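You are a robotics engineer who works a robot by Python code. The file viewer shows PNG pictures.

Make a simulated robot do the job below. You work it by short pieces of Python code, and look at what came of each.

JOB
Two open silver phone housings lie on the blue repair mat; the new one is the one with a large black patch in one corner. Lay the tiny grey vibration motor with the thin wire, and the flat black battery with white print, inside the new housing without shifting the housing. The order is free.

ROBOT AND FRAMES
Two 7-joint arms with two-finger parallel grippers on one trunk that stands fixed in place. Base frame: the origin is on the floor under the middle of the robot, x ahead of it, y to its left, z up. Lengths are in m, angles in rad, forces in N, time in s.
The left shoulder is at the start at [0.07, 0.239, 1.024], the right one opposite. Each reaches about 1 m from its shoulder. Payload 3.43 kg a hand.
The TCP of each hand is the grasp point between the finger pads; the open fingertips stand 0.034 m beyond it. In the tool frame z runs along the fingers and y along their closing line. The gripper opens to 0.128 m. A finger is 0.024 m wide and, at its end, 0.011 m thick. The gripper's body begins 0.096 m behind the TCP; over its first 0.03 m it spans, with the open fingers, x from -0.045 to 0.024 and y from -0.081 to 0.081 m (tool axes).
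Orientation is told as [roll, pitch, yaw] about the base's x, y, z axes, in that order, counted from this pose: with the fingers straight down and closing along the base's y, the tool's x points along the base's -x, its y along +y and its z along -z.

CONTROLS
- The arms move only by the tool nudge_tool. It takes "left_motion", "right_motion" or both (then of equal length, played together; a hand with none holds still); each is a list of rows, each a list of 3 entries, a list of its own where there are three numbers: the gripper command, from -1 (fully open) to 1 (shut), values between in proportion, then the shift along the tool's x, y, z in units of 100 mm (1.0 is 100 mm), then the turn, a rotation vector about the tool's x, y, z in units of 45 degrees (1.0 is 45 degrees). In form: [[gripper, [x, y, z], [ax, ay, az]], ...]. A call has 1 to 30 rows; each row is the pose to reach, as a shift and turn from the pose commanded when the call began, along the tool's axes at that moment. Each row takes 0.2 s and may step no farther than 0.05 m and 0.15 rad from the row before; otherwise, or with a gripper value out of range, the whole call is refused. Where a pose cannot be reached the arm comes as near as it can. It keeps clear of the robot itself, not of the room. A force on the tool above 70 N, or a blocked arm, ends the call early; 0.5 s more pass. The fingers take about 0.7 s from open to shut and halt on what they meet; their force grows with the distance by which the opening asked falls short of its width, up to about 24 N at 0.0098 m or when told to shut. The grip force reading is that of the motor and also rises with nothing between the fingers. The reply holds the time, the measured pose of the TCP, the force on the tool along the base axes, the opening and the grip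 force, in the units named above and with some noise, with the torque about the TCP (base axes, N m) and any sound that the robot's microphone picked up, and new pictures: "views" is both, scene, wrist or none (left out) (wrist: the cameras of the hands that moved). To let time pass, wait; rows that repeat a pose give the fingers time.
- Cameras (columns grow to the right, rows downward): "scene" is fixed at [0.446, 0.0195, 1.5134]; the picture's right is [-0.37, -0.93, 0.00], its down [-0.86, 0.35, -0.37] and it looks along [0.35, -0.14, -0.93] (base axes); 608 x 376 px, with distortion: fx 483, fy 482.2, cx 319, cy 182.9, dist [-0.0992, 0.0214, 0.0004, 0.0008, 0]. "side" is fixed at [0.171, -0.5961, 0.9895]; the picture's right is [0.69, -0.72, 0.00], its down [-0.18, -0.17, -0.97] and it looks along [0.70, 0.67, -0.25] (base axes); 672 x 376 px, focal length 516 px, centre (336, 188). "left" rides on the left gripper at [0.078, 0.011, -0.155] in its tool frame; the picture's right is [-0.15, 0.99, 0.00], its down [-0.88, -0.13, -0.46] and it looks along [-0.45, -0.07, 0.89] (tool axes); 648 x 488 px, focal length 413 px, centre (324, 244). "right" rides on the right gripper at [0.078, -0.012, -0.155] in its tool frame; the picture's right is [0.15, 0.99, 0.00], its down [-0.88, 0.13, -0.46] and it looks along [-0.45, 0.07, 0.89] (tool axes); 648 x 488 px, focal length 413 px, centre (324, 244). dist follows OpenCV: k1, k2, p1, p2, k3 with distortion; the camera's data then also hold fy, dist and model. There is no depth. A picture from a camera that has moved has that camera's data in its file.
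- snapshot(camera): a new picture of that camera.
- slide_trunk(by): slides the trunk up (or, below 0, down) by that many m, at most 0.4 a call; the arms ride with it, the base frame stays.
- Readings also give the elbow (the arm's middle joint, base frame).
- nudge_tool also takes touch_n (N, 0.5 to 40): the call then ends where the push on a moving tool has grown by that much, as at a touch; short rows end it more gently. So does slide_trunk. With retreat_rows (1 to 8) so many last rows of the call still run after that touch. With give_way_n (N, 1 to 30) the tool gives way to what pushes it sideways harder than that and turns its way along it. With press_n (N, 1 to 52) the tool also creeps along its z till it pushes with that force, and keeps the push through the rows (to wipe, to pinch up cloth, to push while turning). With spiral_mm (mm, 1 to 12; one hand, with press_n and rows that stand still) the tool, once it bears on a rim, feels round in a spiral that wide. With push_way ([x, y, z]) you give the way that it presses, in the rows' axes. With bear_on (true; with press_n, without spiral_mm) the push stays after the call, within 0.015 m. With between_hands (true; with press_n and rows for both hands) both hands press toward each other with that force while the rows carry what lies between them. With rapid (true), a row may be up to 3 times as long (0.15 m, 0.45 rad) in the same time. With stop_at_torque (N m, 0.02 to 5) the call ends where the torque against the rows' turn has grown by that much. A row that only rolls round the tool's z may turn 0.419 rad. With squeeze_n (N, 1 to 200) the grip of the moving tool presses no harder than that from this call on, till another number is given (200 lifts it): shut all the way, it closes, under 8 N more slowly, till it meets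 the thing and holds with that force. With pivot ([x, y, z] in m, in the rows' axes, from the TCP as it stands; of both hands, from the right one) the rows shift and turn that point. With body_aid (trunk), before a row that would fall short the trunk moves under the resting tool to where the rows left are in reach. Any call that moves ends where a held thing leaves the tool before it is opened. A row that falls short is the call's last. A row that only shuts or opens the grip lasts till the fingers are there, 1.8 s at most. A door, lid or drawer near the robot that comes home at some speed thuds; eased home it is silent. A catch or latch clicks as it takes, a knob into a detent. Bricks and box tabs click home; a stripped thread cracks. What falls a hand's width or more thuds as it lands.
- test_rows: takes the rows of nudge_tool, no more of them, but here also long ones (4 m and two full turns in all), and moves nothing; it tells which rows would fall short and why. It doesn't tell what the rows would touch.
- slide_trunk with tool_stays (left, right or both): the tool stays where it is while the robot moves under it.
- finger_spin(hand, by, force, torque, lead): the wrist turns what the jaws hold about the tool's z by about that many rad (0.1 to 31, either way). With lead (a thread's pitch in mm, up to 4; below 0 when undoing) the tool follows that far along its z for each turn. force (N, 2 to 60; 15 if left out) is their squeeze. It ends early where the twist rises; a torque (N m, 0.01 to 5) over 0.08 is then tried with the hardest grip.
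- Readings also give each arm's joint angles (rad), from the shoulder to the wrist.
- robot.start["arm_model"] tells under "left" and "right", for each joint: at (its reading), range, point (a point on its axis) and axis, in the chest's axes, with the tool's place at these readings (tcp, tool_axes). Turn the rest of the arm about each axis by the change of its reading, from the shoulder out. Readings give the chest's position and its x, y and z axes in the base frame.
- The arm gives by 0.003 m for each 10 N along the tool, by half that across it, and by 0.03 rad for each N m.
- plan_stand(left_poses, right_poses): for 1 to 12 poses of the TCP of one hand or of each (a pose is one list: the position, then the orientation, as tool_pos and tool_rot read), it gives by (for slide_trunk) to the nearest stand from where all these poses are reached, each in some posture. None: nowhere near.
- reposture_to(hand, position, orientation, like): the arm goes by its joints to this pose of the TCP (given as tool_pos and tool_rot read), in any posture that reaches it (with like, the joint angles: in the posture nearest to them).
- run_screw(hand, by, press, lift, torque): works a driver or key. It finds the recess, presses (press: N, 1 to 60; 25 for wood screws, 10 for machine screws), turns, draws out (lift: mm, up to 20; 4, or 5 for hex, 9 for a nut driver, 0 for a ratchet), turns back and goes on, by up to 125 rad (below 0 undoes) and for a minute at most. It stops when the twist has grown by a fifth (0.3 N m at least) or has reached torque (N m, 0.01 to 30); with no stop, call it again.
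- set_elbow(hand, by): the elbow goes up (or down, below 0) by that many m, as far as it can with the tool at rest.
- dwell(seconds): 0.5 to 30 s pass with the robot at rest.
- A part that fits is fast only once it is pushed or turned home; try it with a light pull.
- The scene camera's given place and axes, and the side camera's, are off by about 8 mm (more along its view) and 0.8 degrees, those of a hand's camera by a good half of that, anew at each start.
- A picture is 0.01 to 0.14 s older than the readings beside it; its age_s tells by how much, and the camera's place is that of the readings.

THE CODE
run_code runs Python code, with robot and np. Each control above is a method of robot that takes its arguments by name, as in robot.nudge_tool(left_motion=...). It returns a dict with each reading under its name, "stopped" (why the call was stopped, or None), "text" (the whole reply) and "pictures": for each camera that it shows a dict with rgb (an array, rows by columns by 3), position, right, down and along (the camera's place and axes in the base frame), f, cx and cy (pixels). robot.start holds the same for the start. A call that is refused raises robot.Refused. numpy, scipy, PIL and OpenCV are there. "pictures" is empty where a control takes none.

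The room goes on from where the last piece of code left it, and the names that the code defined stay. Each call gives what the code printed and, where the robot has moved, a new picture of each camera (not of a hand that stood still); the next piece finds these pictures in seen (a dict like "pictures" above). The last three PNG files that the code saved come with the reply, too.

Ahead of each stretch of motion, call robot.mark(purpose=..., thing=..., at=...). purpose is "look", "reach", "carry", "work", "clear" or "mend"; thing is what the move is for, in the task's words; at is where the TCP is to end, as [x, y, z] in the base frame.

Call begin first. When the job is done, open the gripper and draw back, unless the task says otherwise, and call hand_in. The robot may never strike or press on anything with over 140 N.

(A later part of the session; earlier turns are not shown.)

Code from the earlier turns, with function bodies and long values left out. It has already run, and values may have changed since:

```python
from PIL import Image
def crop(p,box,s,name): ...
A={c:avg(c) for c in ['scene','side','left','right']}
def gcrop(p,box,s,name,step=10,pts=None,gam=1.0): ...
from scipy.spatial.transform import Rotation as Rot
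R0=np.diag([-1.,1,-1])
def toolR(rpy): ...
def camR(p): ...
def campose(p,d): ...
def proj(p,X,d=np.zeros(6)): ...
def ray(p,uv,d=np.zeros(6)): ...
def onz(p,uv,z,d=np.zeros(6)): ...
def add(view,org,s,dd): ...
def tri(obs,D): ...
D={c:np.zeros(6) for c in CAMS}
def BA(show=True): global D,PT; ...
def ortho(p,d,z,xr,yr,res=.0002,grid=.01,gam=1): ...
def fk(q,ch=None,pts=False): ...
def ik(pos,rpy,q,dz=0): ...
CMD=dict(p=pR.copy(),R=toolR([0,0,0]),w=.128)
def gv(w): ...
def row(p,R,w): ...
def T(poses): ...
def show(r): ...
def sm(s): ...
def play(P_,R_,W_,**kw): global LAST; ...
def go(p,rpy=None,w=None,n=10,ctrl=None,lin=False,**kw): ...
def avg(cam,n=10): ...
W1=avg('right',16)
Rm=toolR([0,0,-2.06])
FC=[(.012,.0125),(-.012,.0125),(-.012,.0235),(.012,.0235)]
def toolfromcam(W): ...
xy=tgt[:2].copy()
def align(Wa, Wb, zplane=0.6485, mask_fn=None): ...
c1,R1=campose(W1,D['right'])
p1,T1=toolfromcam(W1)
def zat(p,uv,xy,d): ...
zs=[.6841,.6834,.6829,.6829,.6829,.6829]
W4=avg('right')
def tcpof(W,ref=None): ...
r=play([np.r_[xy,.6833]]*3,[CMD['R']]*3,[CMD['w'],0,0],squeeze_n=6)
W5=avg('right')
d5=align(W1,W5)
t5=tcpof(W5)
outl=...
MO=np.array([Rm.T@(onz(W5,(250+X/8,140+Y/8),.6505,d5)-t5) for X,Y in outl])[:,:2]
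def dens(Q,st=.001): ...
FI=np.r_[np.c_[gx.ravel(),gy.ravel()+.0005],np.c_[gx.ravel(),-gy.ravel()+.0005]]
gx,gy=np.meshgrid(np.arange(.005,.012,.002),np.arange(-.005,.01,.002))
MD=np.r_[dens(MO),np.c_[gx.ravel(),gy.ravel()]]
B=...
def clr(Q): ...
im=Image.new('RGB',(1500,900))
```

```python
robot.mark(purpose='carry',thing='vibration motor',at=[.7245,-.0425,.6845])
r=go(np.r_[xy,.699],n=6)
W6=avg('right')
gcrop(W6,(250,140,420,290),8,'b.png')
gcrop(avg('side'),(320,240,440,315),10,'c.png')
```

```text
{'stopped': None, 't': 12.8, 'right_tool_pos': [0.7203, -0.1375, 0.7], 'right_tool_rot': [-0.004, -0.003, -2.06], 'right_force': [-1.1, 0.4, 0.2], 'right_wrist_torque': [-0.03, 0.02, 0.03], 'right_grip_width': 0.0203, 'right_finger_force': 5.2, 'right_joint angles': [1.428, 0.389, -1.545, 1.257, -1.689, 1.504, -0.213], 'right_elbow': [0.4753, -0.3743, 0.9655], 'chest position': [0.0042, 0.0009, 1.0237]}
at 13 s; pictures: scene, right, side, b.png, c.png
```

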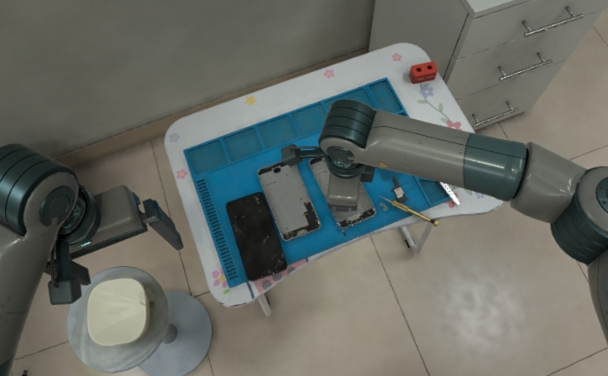

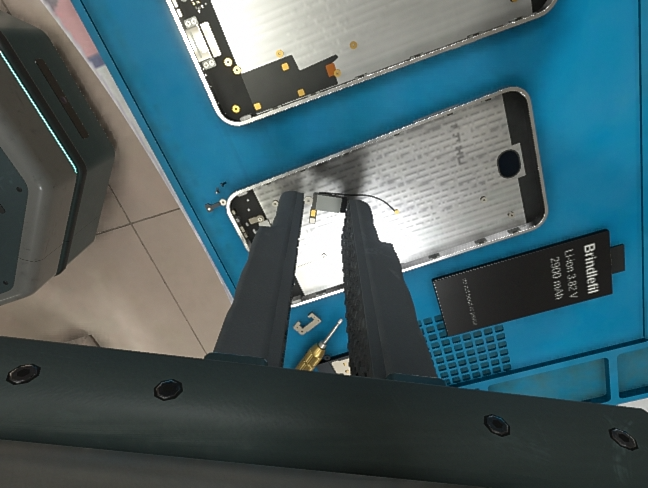

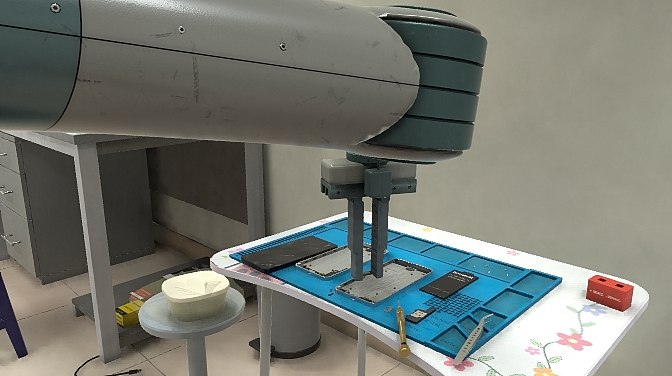

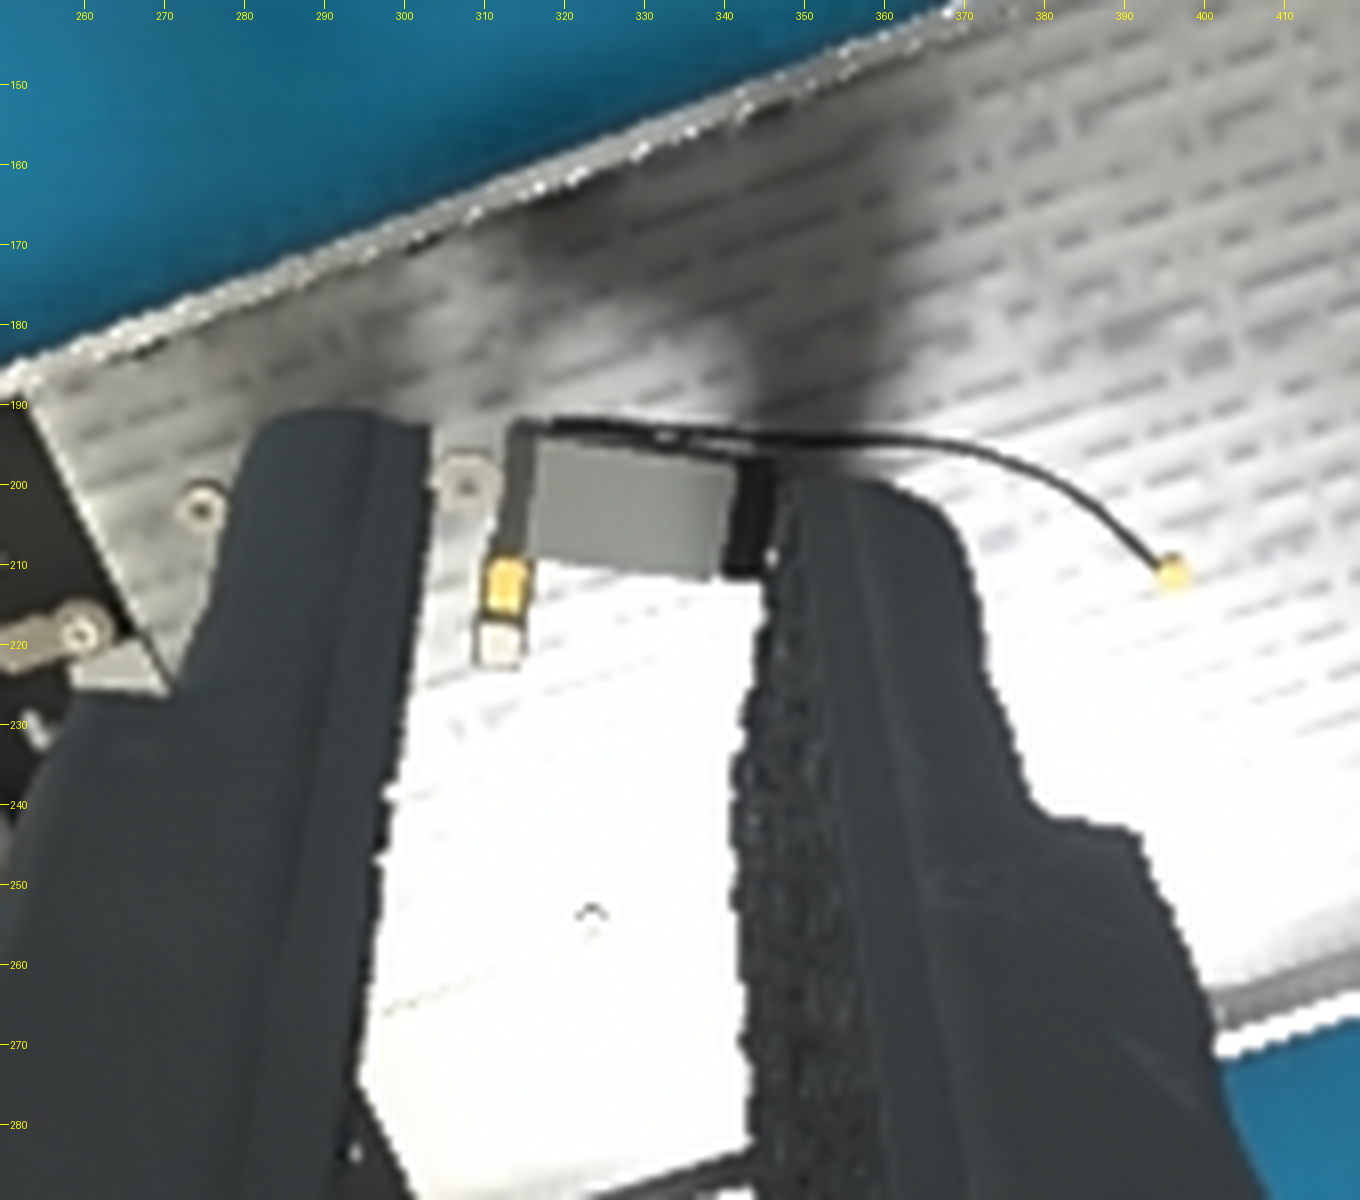

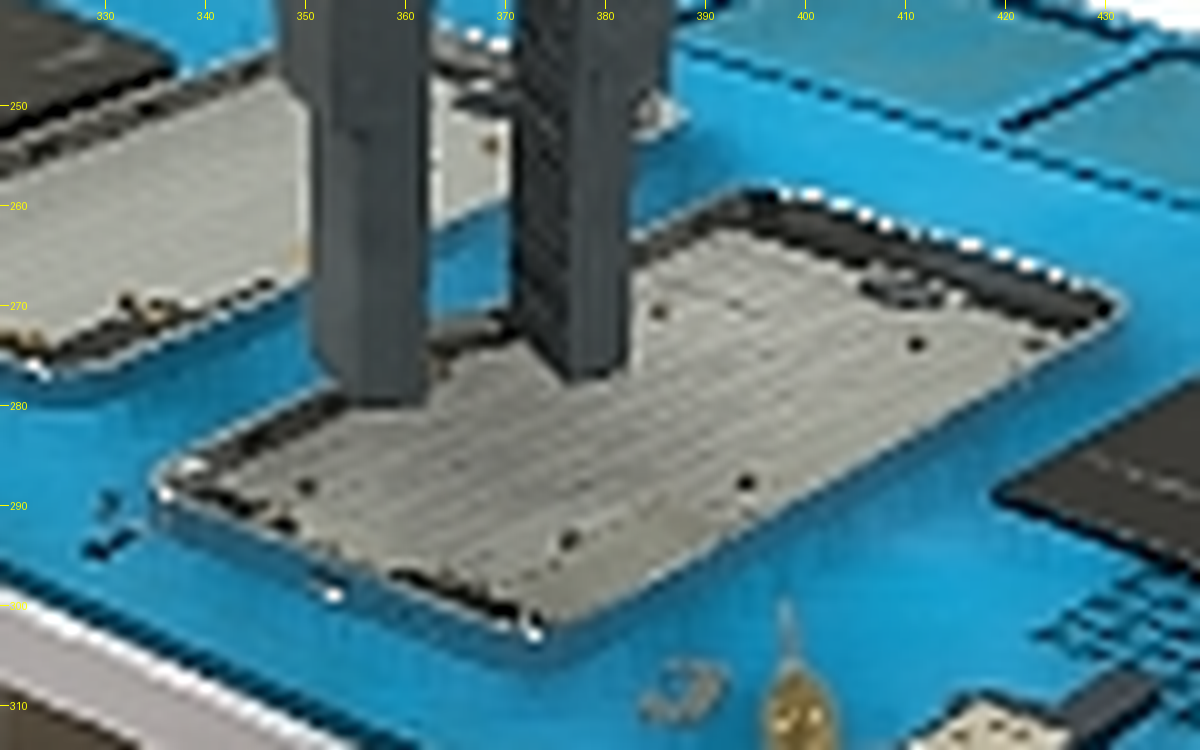

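```python
r=go([.724,-.043,.693],[0,0,-.9],n=14,ctrl=[[.7205,-.115,.708],[.724,-.043,.710]])
W7=avg('right'); r7=r
pp,Rr=toolfromcam(W7); print(pp,Rot.from_matrix(Rr@R0.T).as_euler('xyz'))
pts=[pp+Rr@[x-.0008,s*(y-.001)+.0005,pp[2]-.650] for s in(1,-1) for x,y in FC]+[pp+Rr@[x,y,pp[2]-.650] for x,y in MO]
gcrop(W7,(240,130,430,290),7,'b.png',pts=proj(W7,np.array(pts),D['right'])-.5)
ortho(W7,D['right'],.650,(.675,.855),(-.10,.01),res=.00015).save('c.png')
```

```text
{'stopped': None, 't': 16.0, 'right_tool_pos': [0.724, -0.0409, 0.6925], 'right_tool_rot': [-0.001, 0.003, -0.903], 'right_force': [1.5, 0.5, 0.1], 'right_wrist_torque': [-0.02, 0.0, -0.02], 'right_grip_width': 0.0203, 'right_finger_force': 5.7, 'right_joint angles': [1.436, 0.197, -1.581, 1.117, -1.674, 1.477, -1.314], 'right_elbow': [0.4915, -0.2931, 0.9647], 'chest position': [0.0043, 0.0014, 1.0237]}
[ 0.72381589 -0.04176412  0.69347982] [-6.52024057e-04  5.39782883e-03 -9.00750007e-01]
at 16 s; pictures: scene, right, side, b.png, c.png
```

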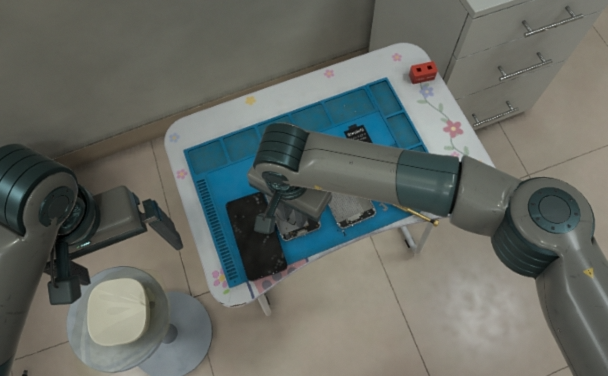

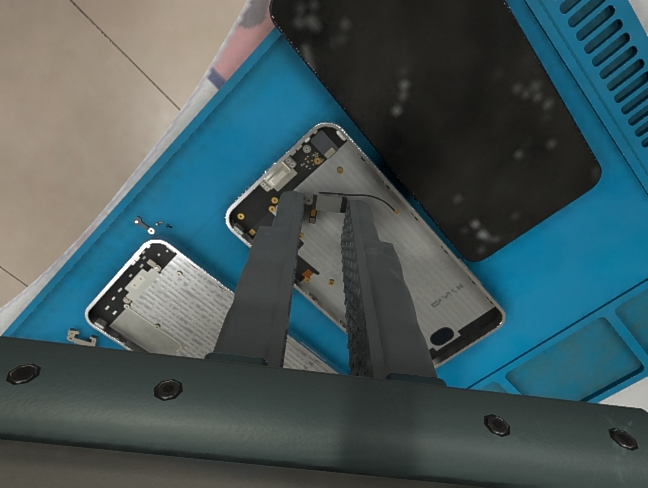

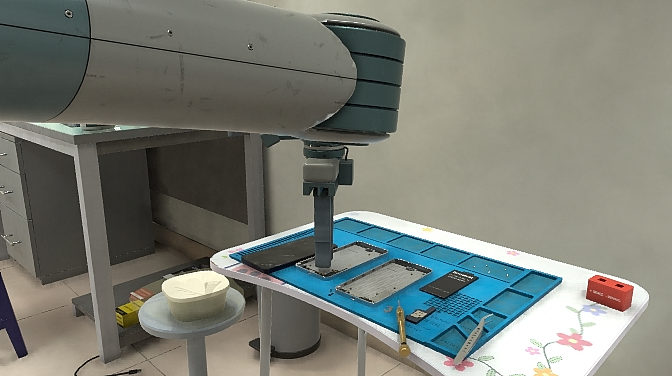

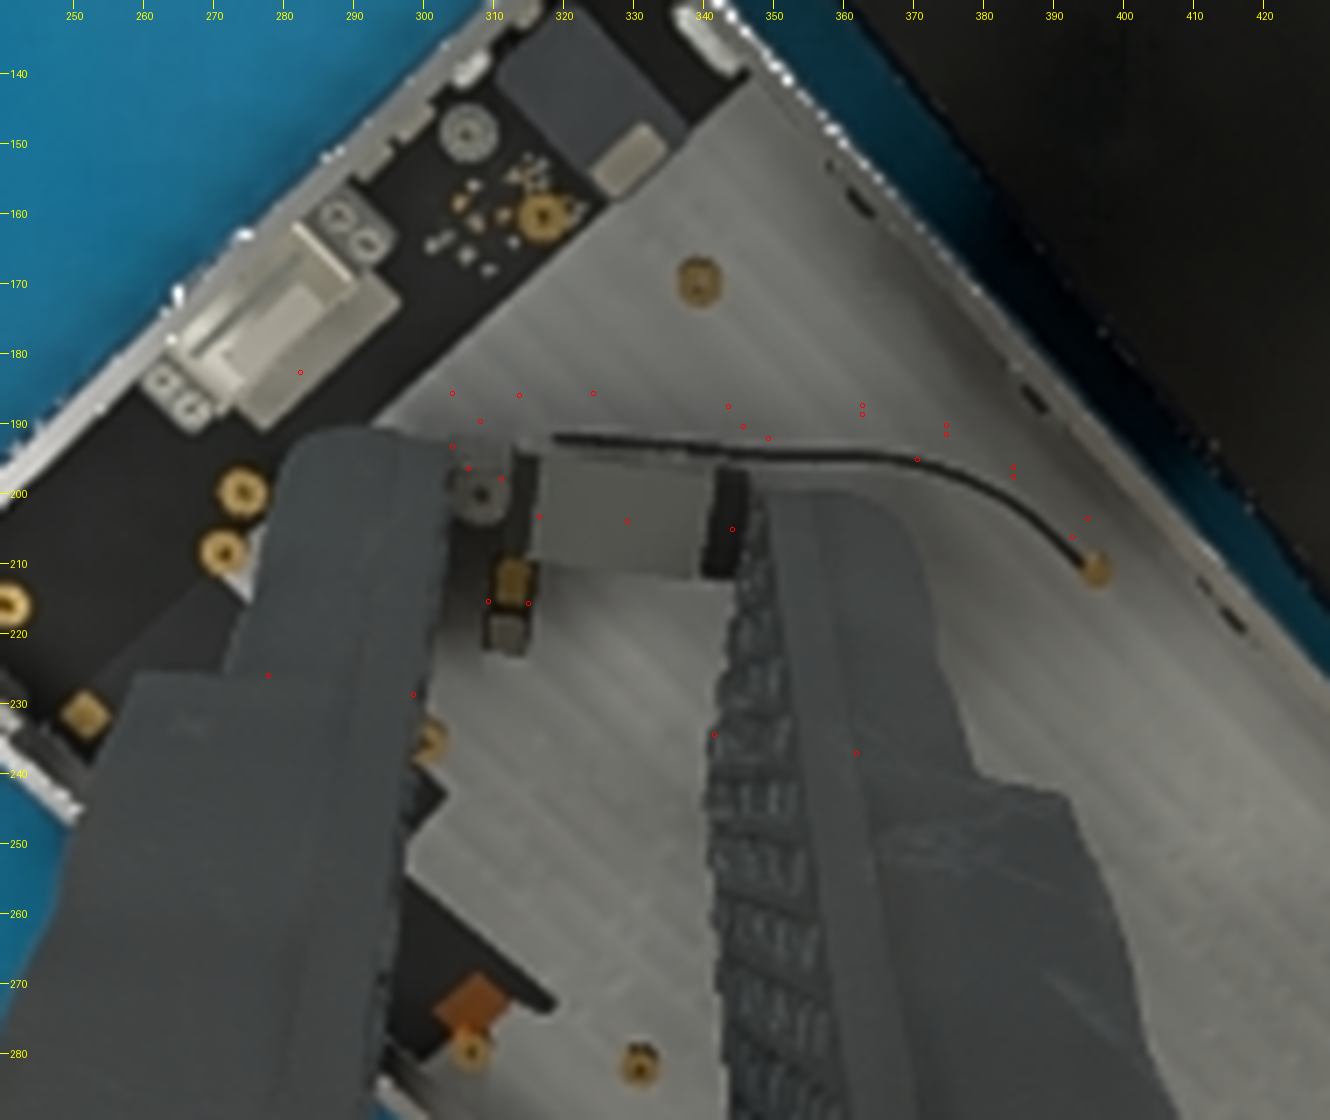

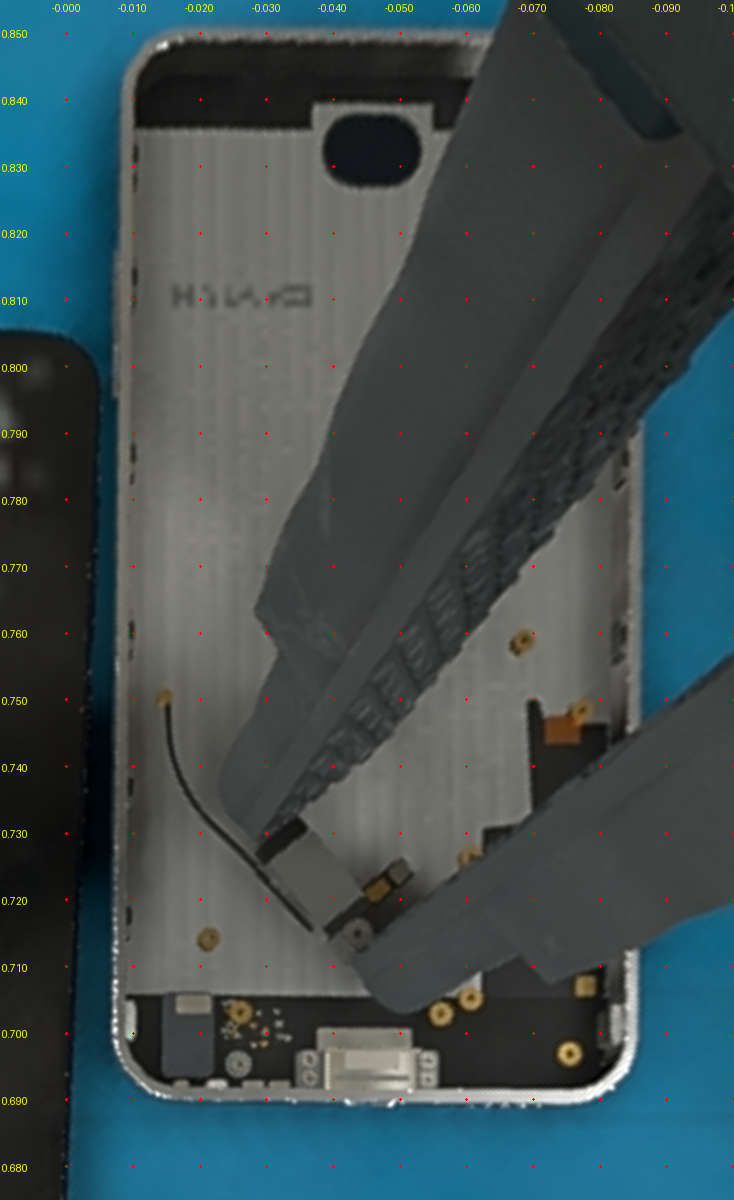

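```python
xy2=np.array([.7252,-.0443])
ps=[np.r_[.7248,-.0439,.6918]]+[np.r_[xy2,z] for z in[.690,.688,.6865,.6855,.6849,.6845,.6845,.6845]]
r=play(ps,[CMD['R']]*len(ps),[0]*len(ps),touch_n=5)
W8=avg('right'); print(toolfromcam(W8)[0])
gcrop(W8,(240,130,430,290),7,'b.png')
gcrop(avg('side'),(285,225,405,300),10,'c.png')
```

```text
{'stopped': None, 't': 17.9, 'right_tool_pos': [0.726, -0.0428, 0.6852], 'right_tool_rot': [-0.001, 0.003, -0.905], 'right_force': [1.1, -0.2, 1.6], 'right_mean force': [0.58, -0.61, 0.62], 'right_wrist_torque': [-0.02, 0.01, 0.02], 'right_grip_width': 0.0203, 'right_finger_force': 4.9, 'right_joint angles': [1.428, 0.194, -1.585, 1.103, -1.677, 1.47, -1.321], 'right_elbow': [0.4936, -0.2888, 0.9636], 'chest position': [0.0042, 0.0014, 1.0237]}
[ 0.72641894 -0.04235005  0.68607842]
at 18 s; pictures: scene, right, side, b.png, c.png
```

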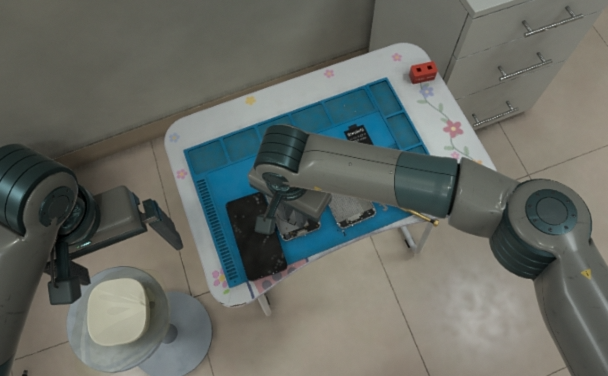

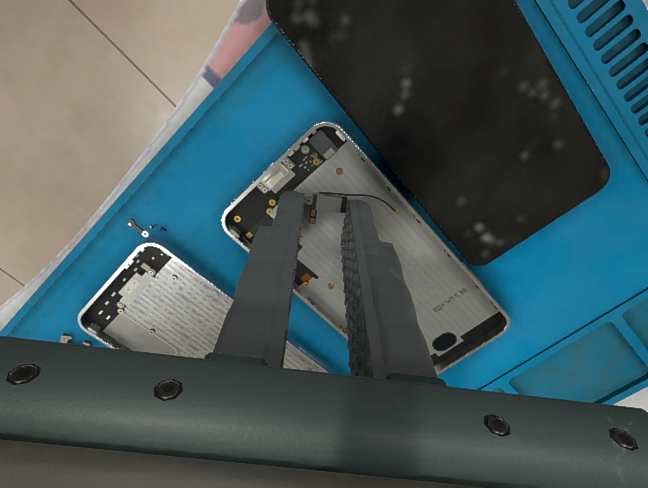

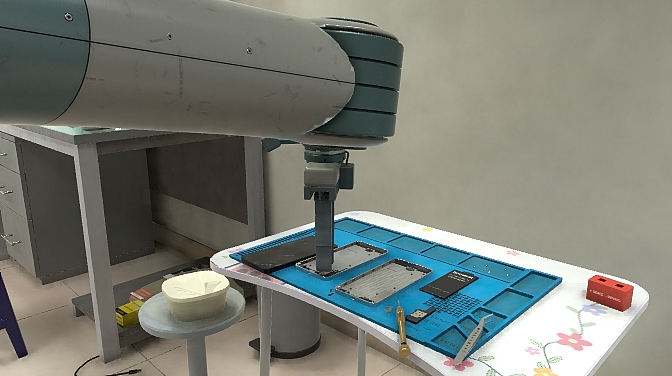

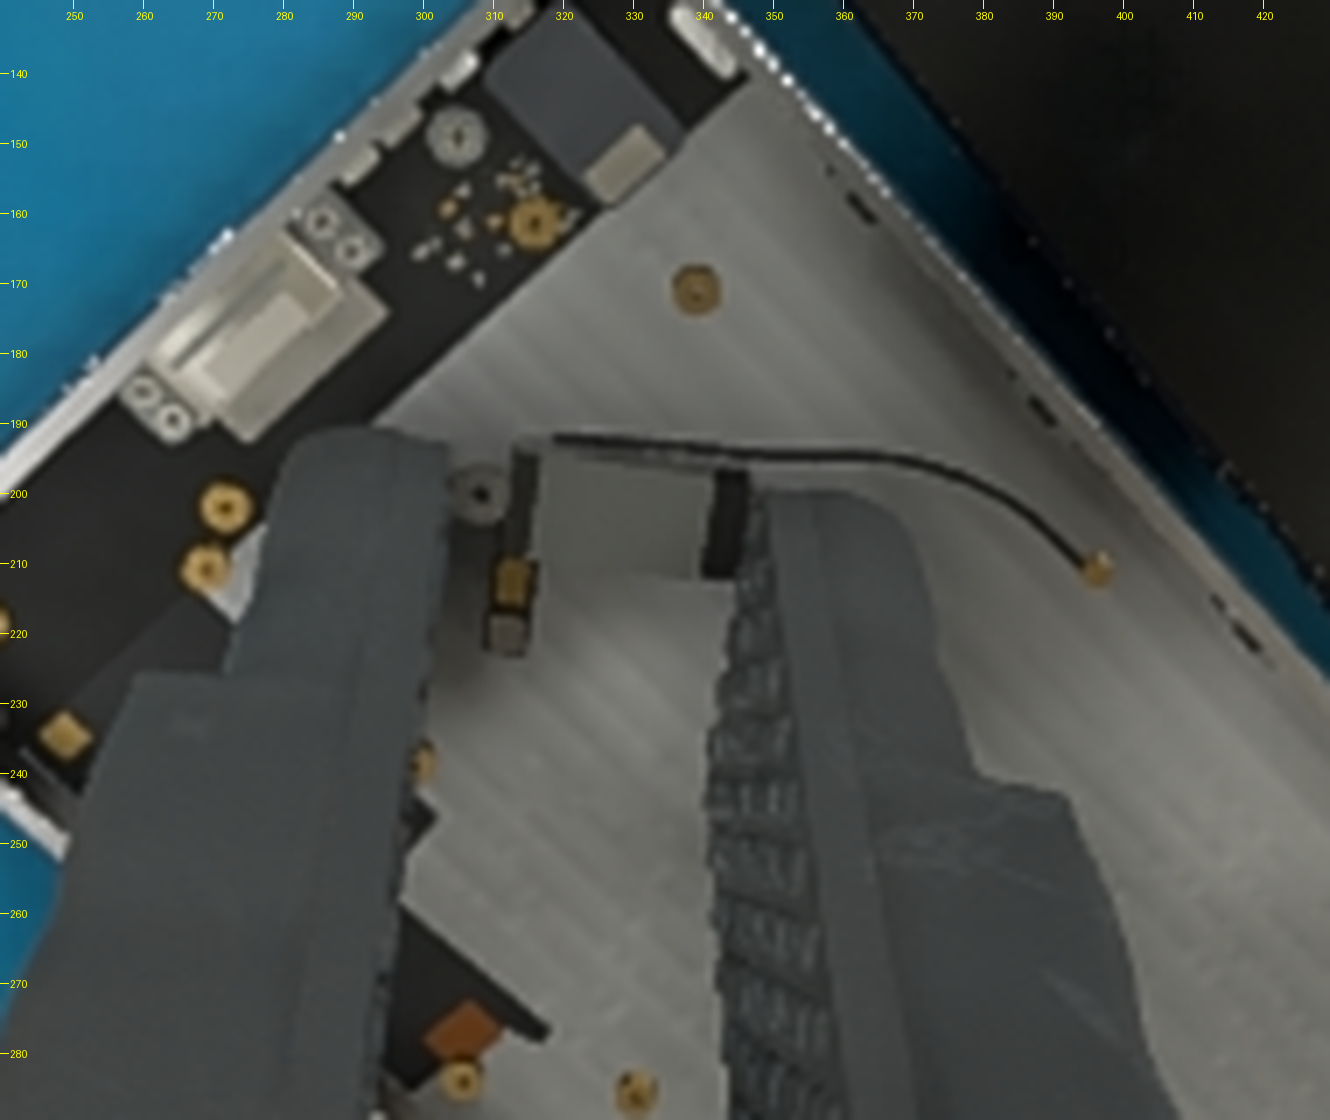

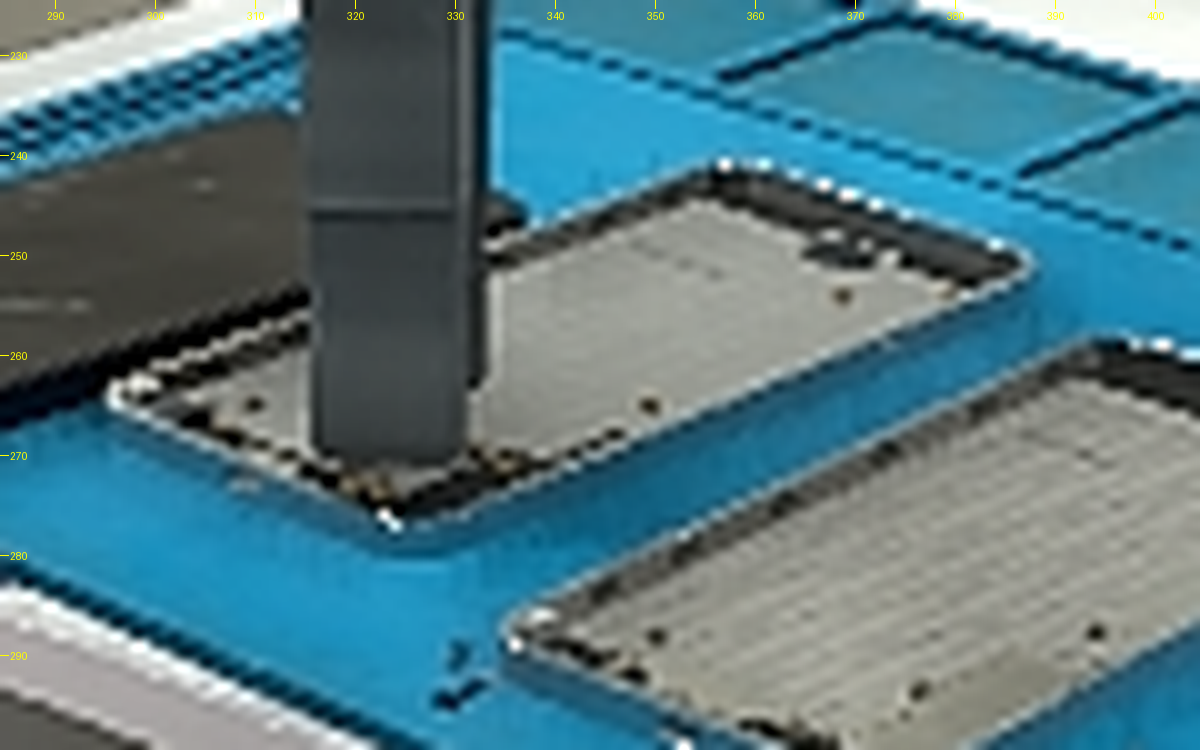

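```python
robot.mark(purpose='clear',thing='vibration motor',at=[.7252,-.0443,.705])
zs=[.685,.685,.685,.685,.6865,.690,.697,.705]
ws=[0,.0248,.0248,.0248,.0248,.0248,.0248,.0248]
r=play([np.r_[xy2,z] for z in zs],[CMD['R']]*len(zs),ws)
W9=avg('right'); print(toolfromcam(W9)[0])
gcrop(W9,(240,110,430,270),7,'b.png')
gcrop(avg('side'),(285,225,405,300),10,'a.png')
ortho(W9,D['right'],.650,(.675,.855),(-.10,.01),res=.00015).save('c.png')
```

```text
{'stopped': None, 't': 20.2, 'right_tool_pos': [0.726, -0.0439, 0.7056], 'right_tool_rot': [-0.003, 0.003, -0.903], 'right_force': [-0.7, -0.8, -0.6], 'right_wrist_torque': [0.04, 0.0, 0.01], 'right_grip_width': 0.0244, 'right_finger_force': 0.1, 'right_joint angles': [1.454, 0.199, -1.574, 1.119, -1.662, 1.496, -1.316], 'right_elbow': [0.4927, -0.291, 0.9747], 'chest position': [0.0042, 0.0013, 1.0237]}
[ 0.72640284 -0.04260484  0.70756385]
at 20 s; pictures: scene, right, side, b.png, a.png, c.png
```

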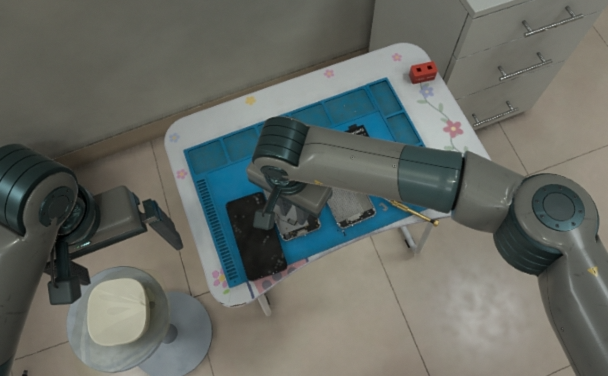

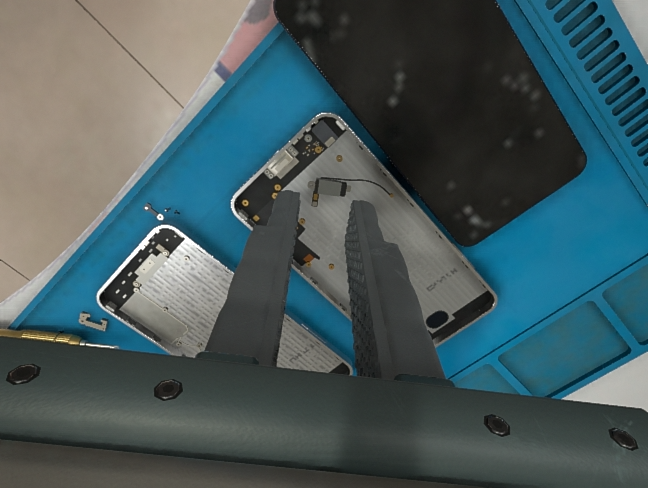

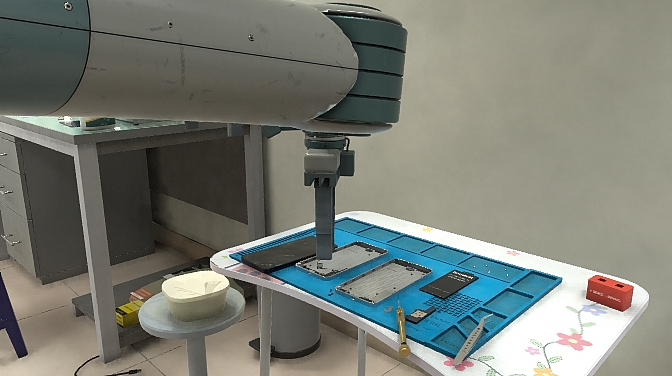

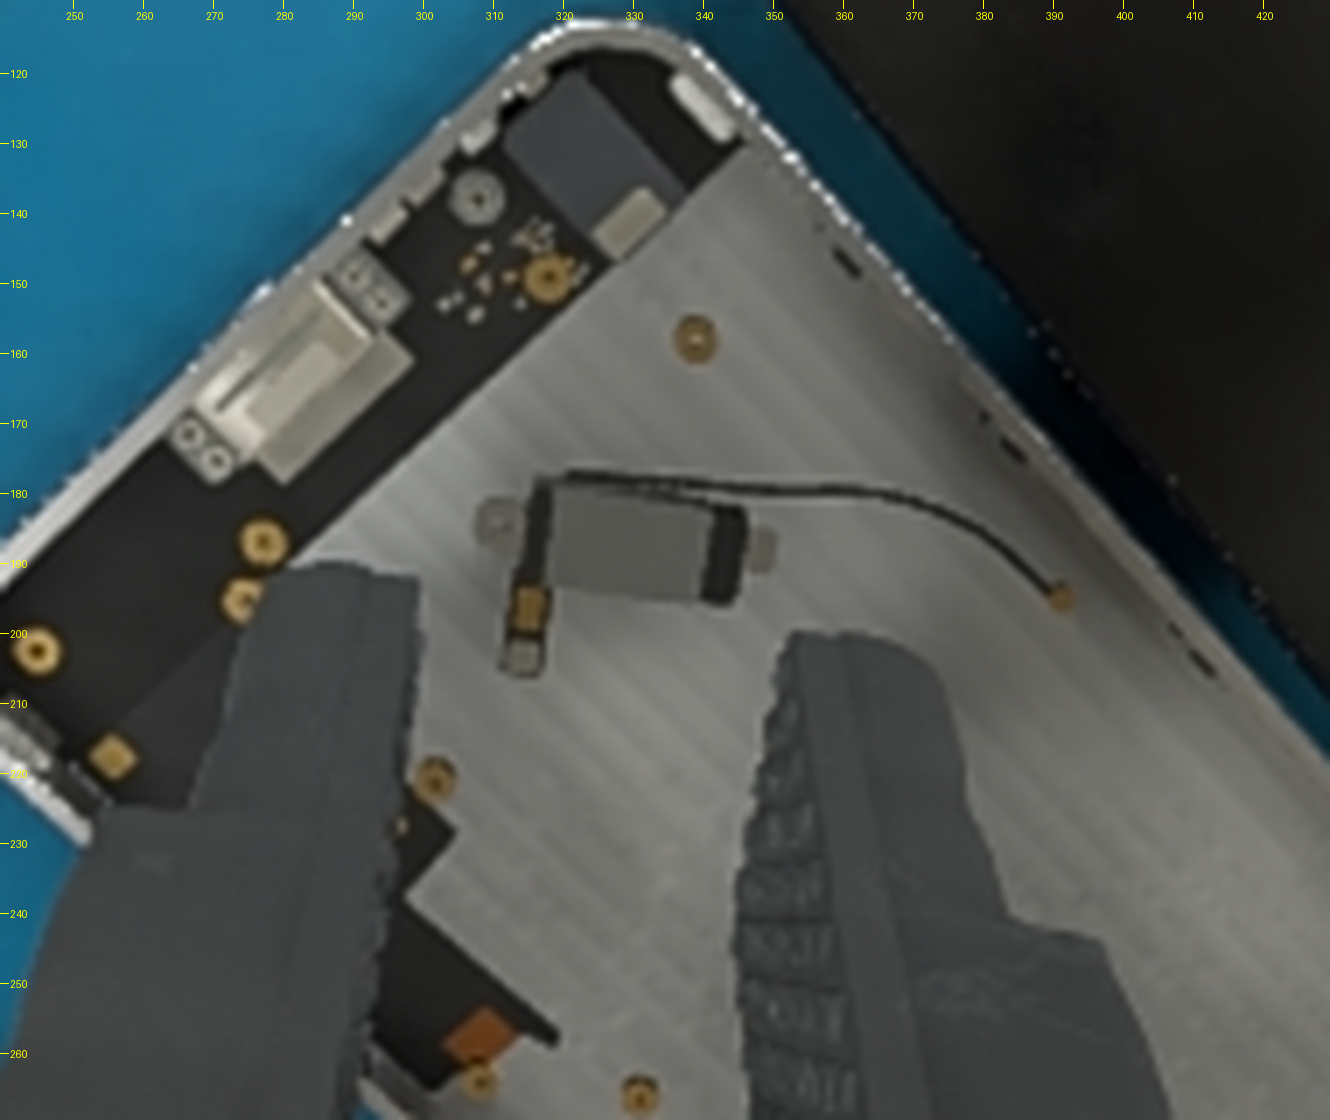

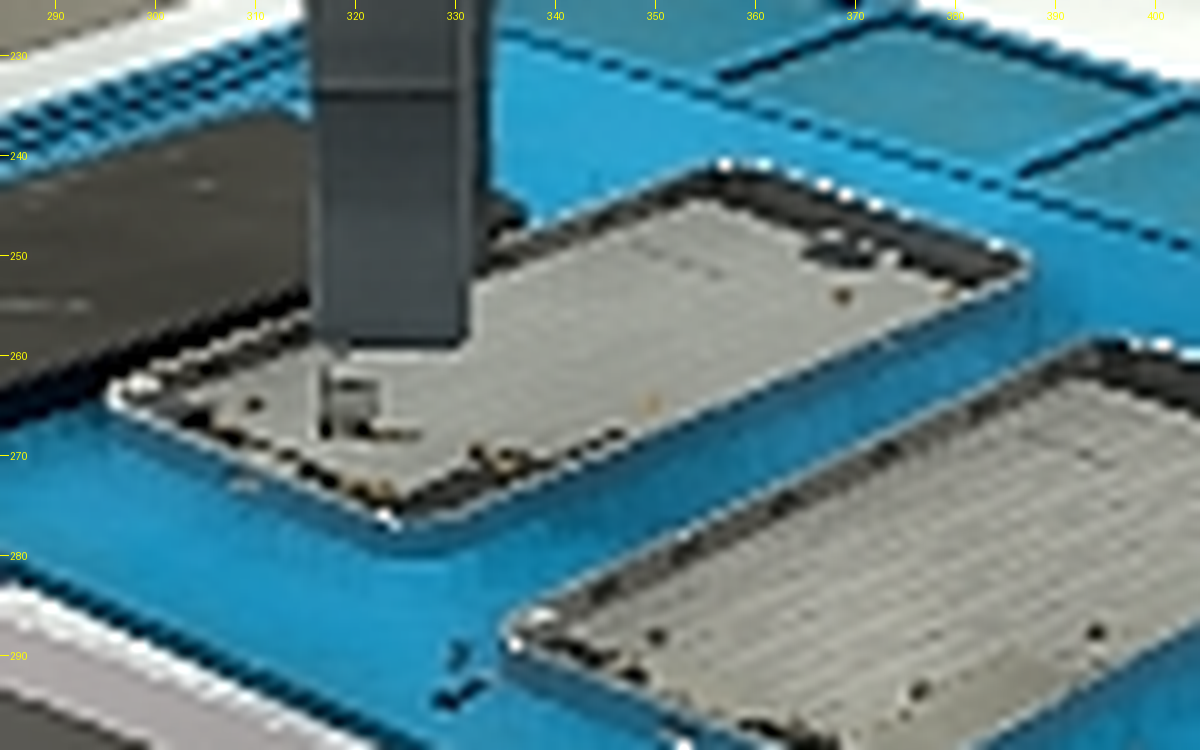

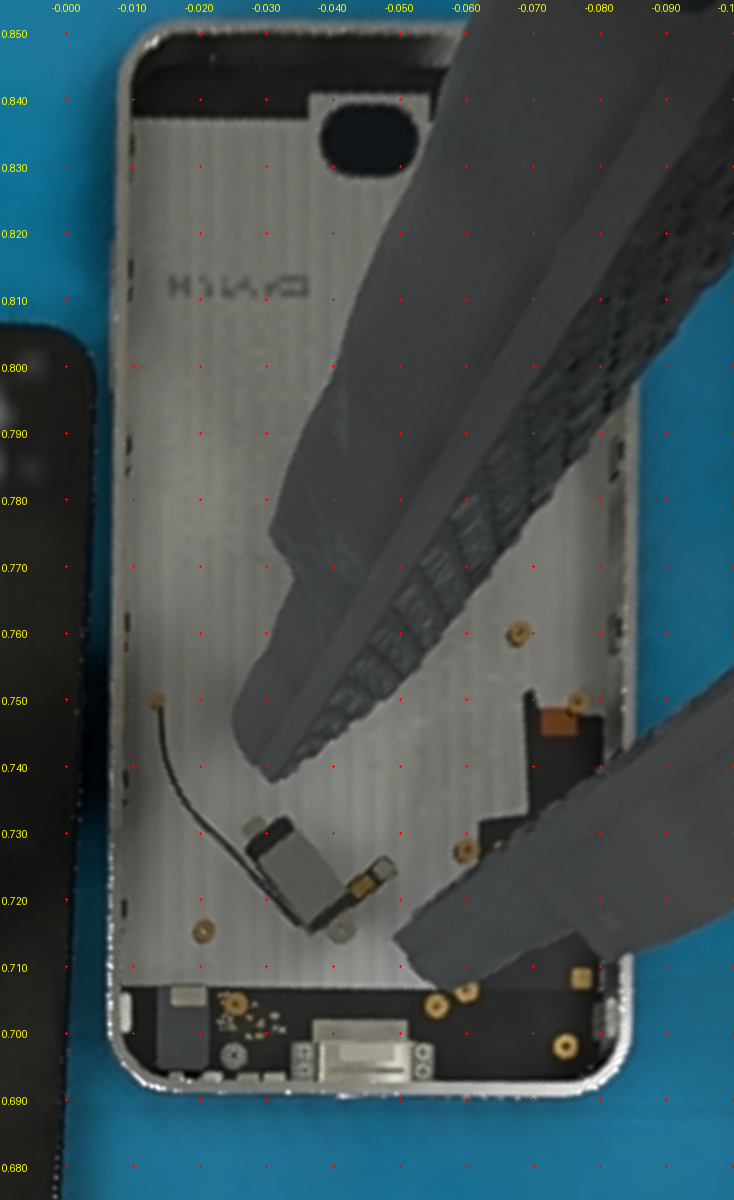

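```python
robot.mark(purpose='reach',thing='battery',at=[.811,-.2235,.6825])
r=go([.8103,-.2235,.694],[0,0,0],.0485,n=14,ctrl=[[.74,-.07,.725],[.8103,-.2235,.725]])
W10=avg('right'); r10=r
def foot(W,w,z):
    pp,Rr=toolfromcam(W); print(pp.round(4),Rot.from_matrix(Rr@R0.T).as_euler('xyz').round(4))
    return np.array([pp+Rr@[x-.0008,s*(y-.0125+w/2)+.0005,pp[2]-z] for s in(1,-1) for x,y in FC])
gcrop(W10,(220,90,440,310),6,'b.png',pts=proj(W10,foot(W10,r['right_grip_width'],.651),D['right'])-.5)
gcrop(avg('side'),(390,240,510,315),10,'a.png')
ortho(W10,D['right'],.651,(.75,.88),(-.28,-.16),res=.00012).save('c.png')
```

```text
{'stopped': None, 't': 23.4, 'right_tool_pos': [0.8111, -0.223, 0.6942], 'right_tool_rot': [0.0, 0.002, -0.003], 'right_force': [-0.2, -0.1, -0.2], 'right_wrist_torque': [0.02, -0.02, 0.04], 'right_grip_width': 0.0474, 'right_finger_force': 0.1, 'right_joint angles': [1.45, 0.288, -1.571, 0.705, -1.621, 1.457, -2.721], 'right_elbow': [0.486, -0.3315, 0.9749], 'chest position': [0.0045, 0.0009, 1.0237]}
[ 0.8096 -0.2226  0.6946] [0.0023 0.0017 0.0009]
at 23 s; pictures: scene, right, side, b.png, a.png, c.png
```

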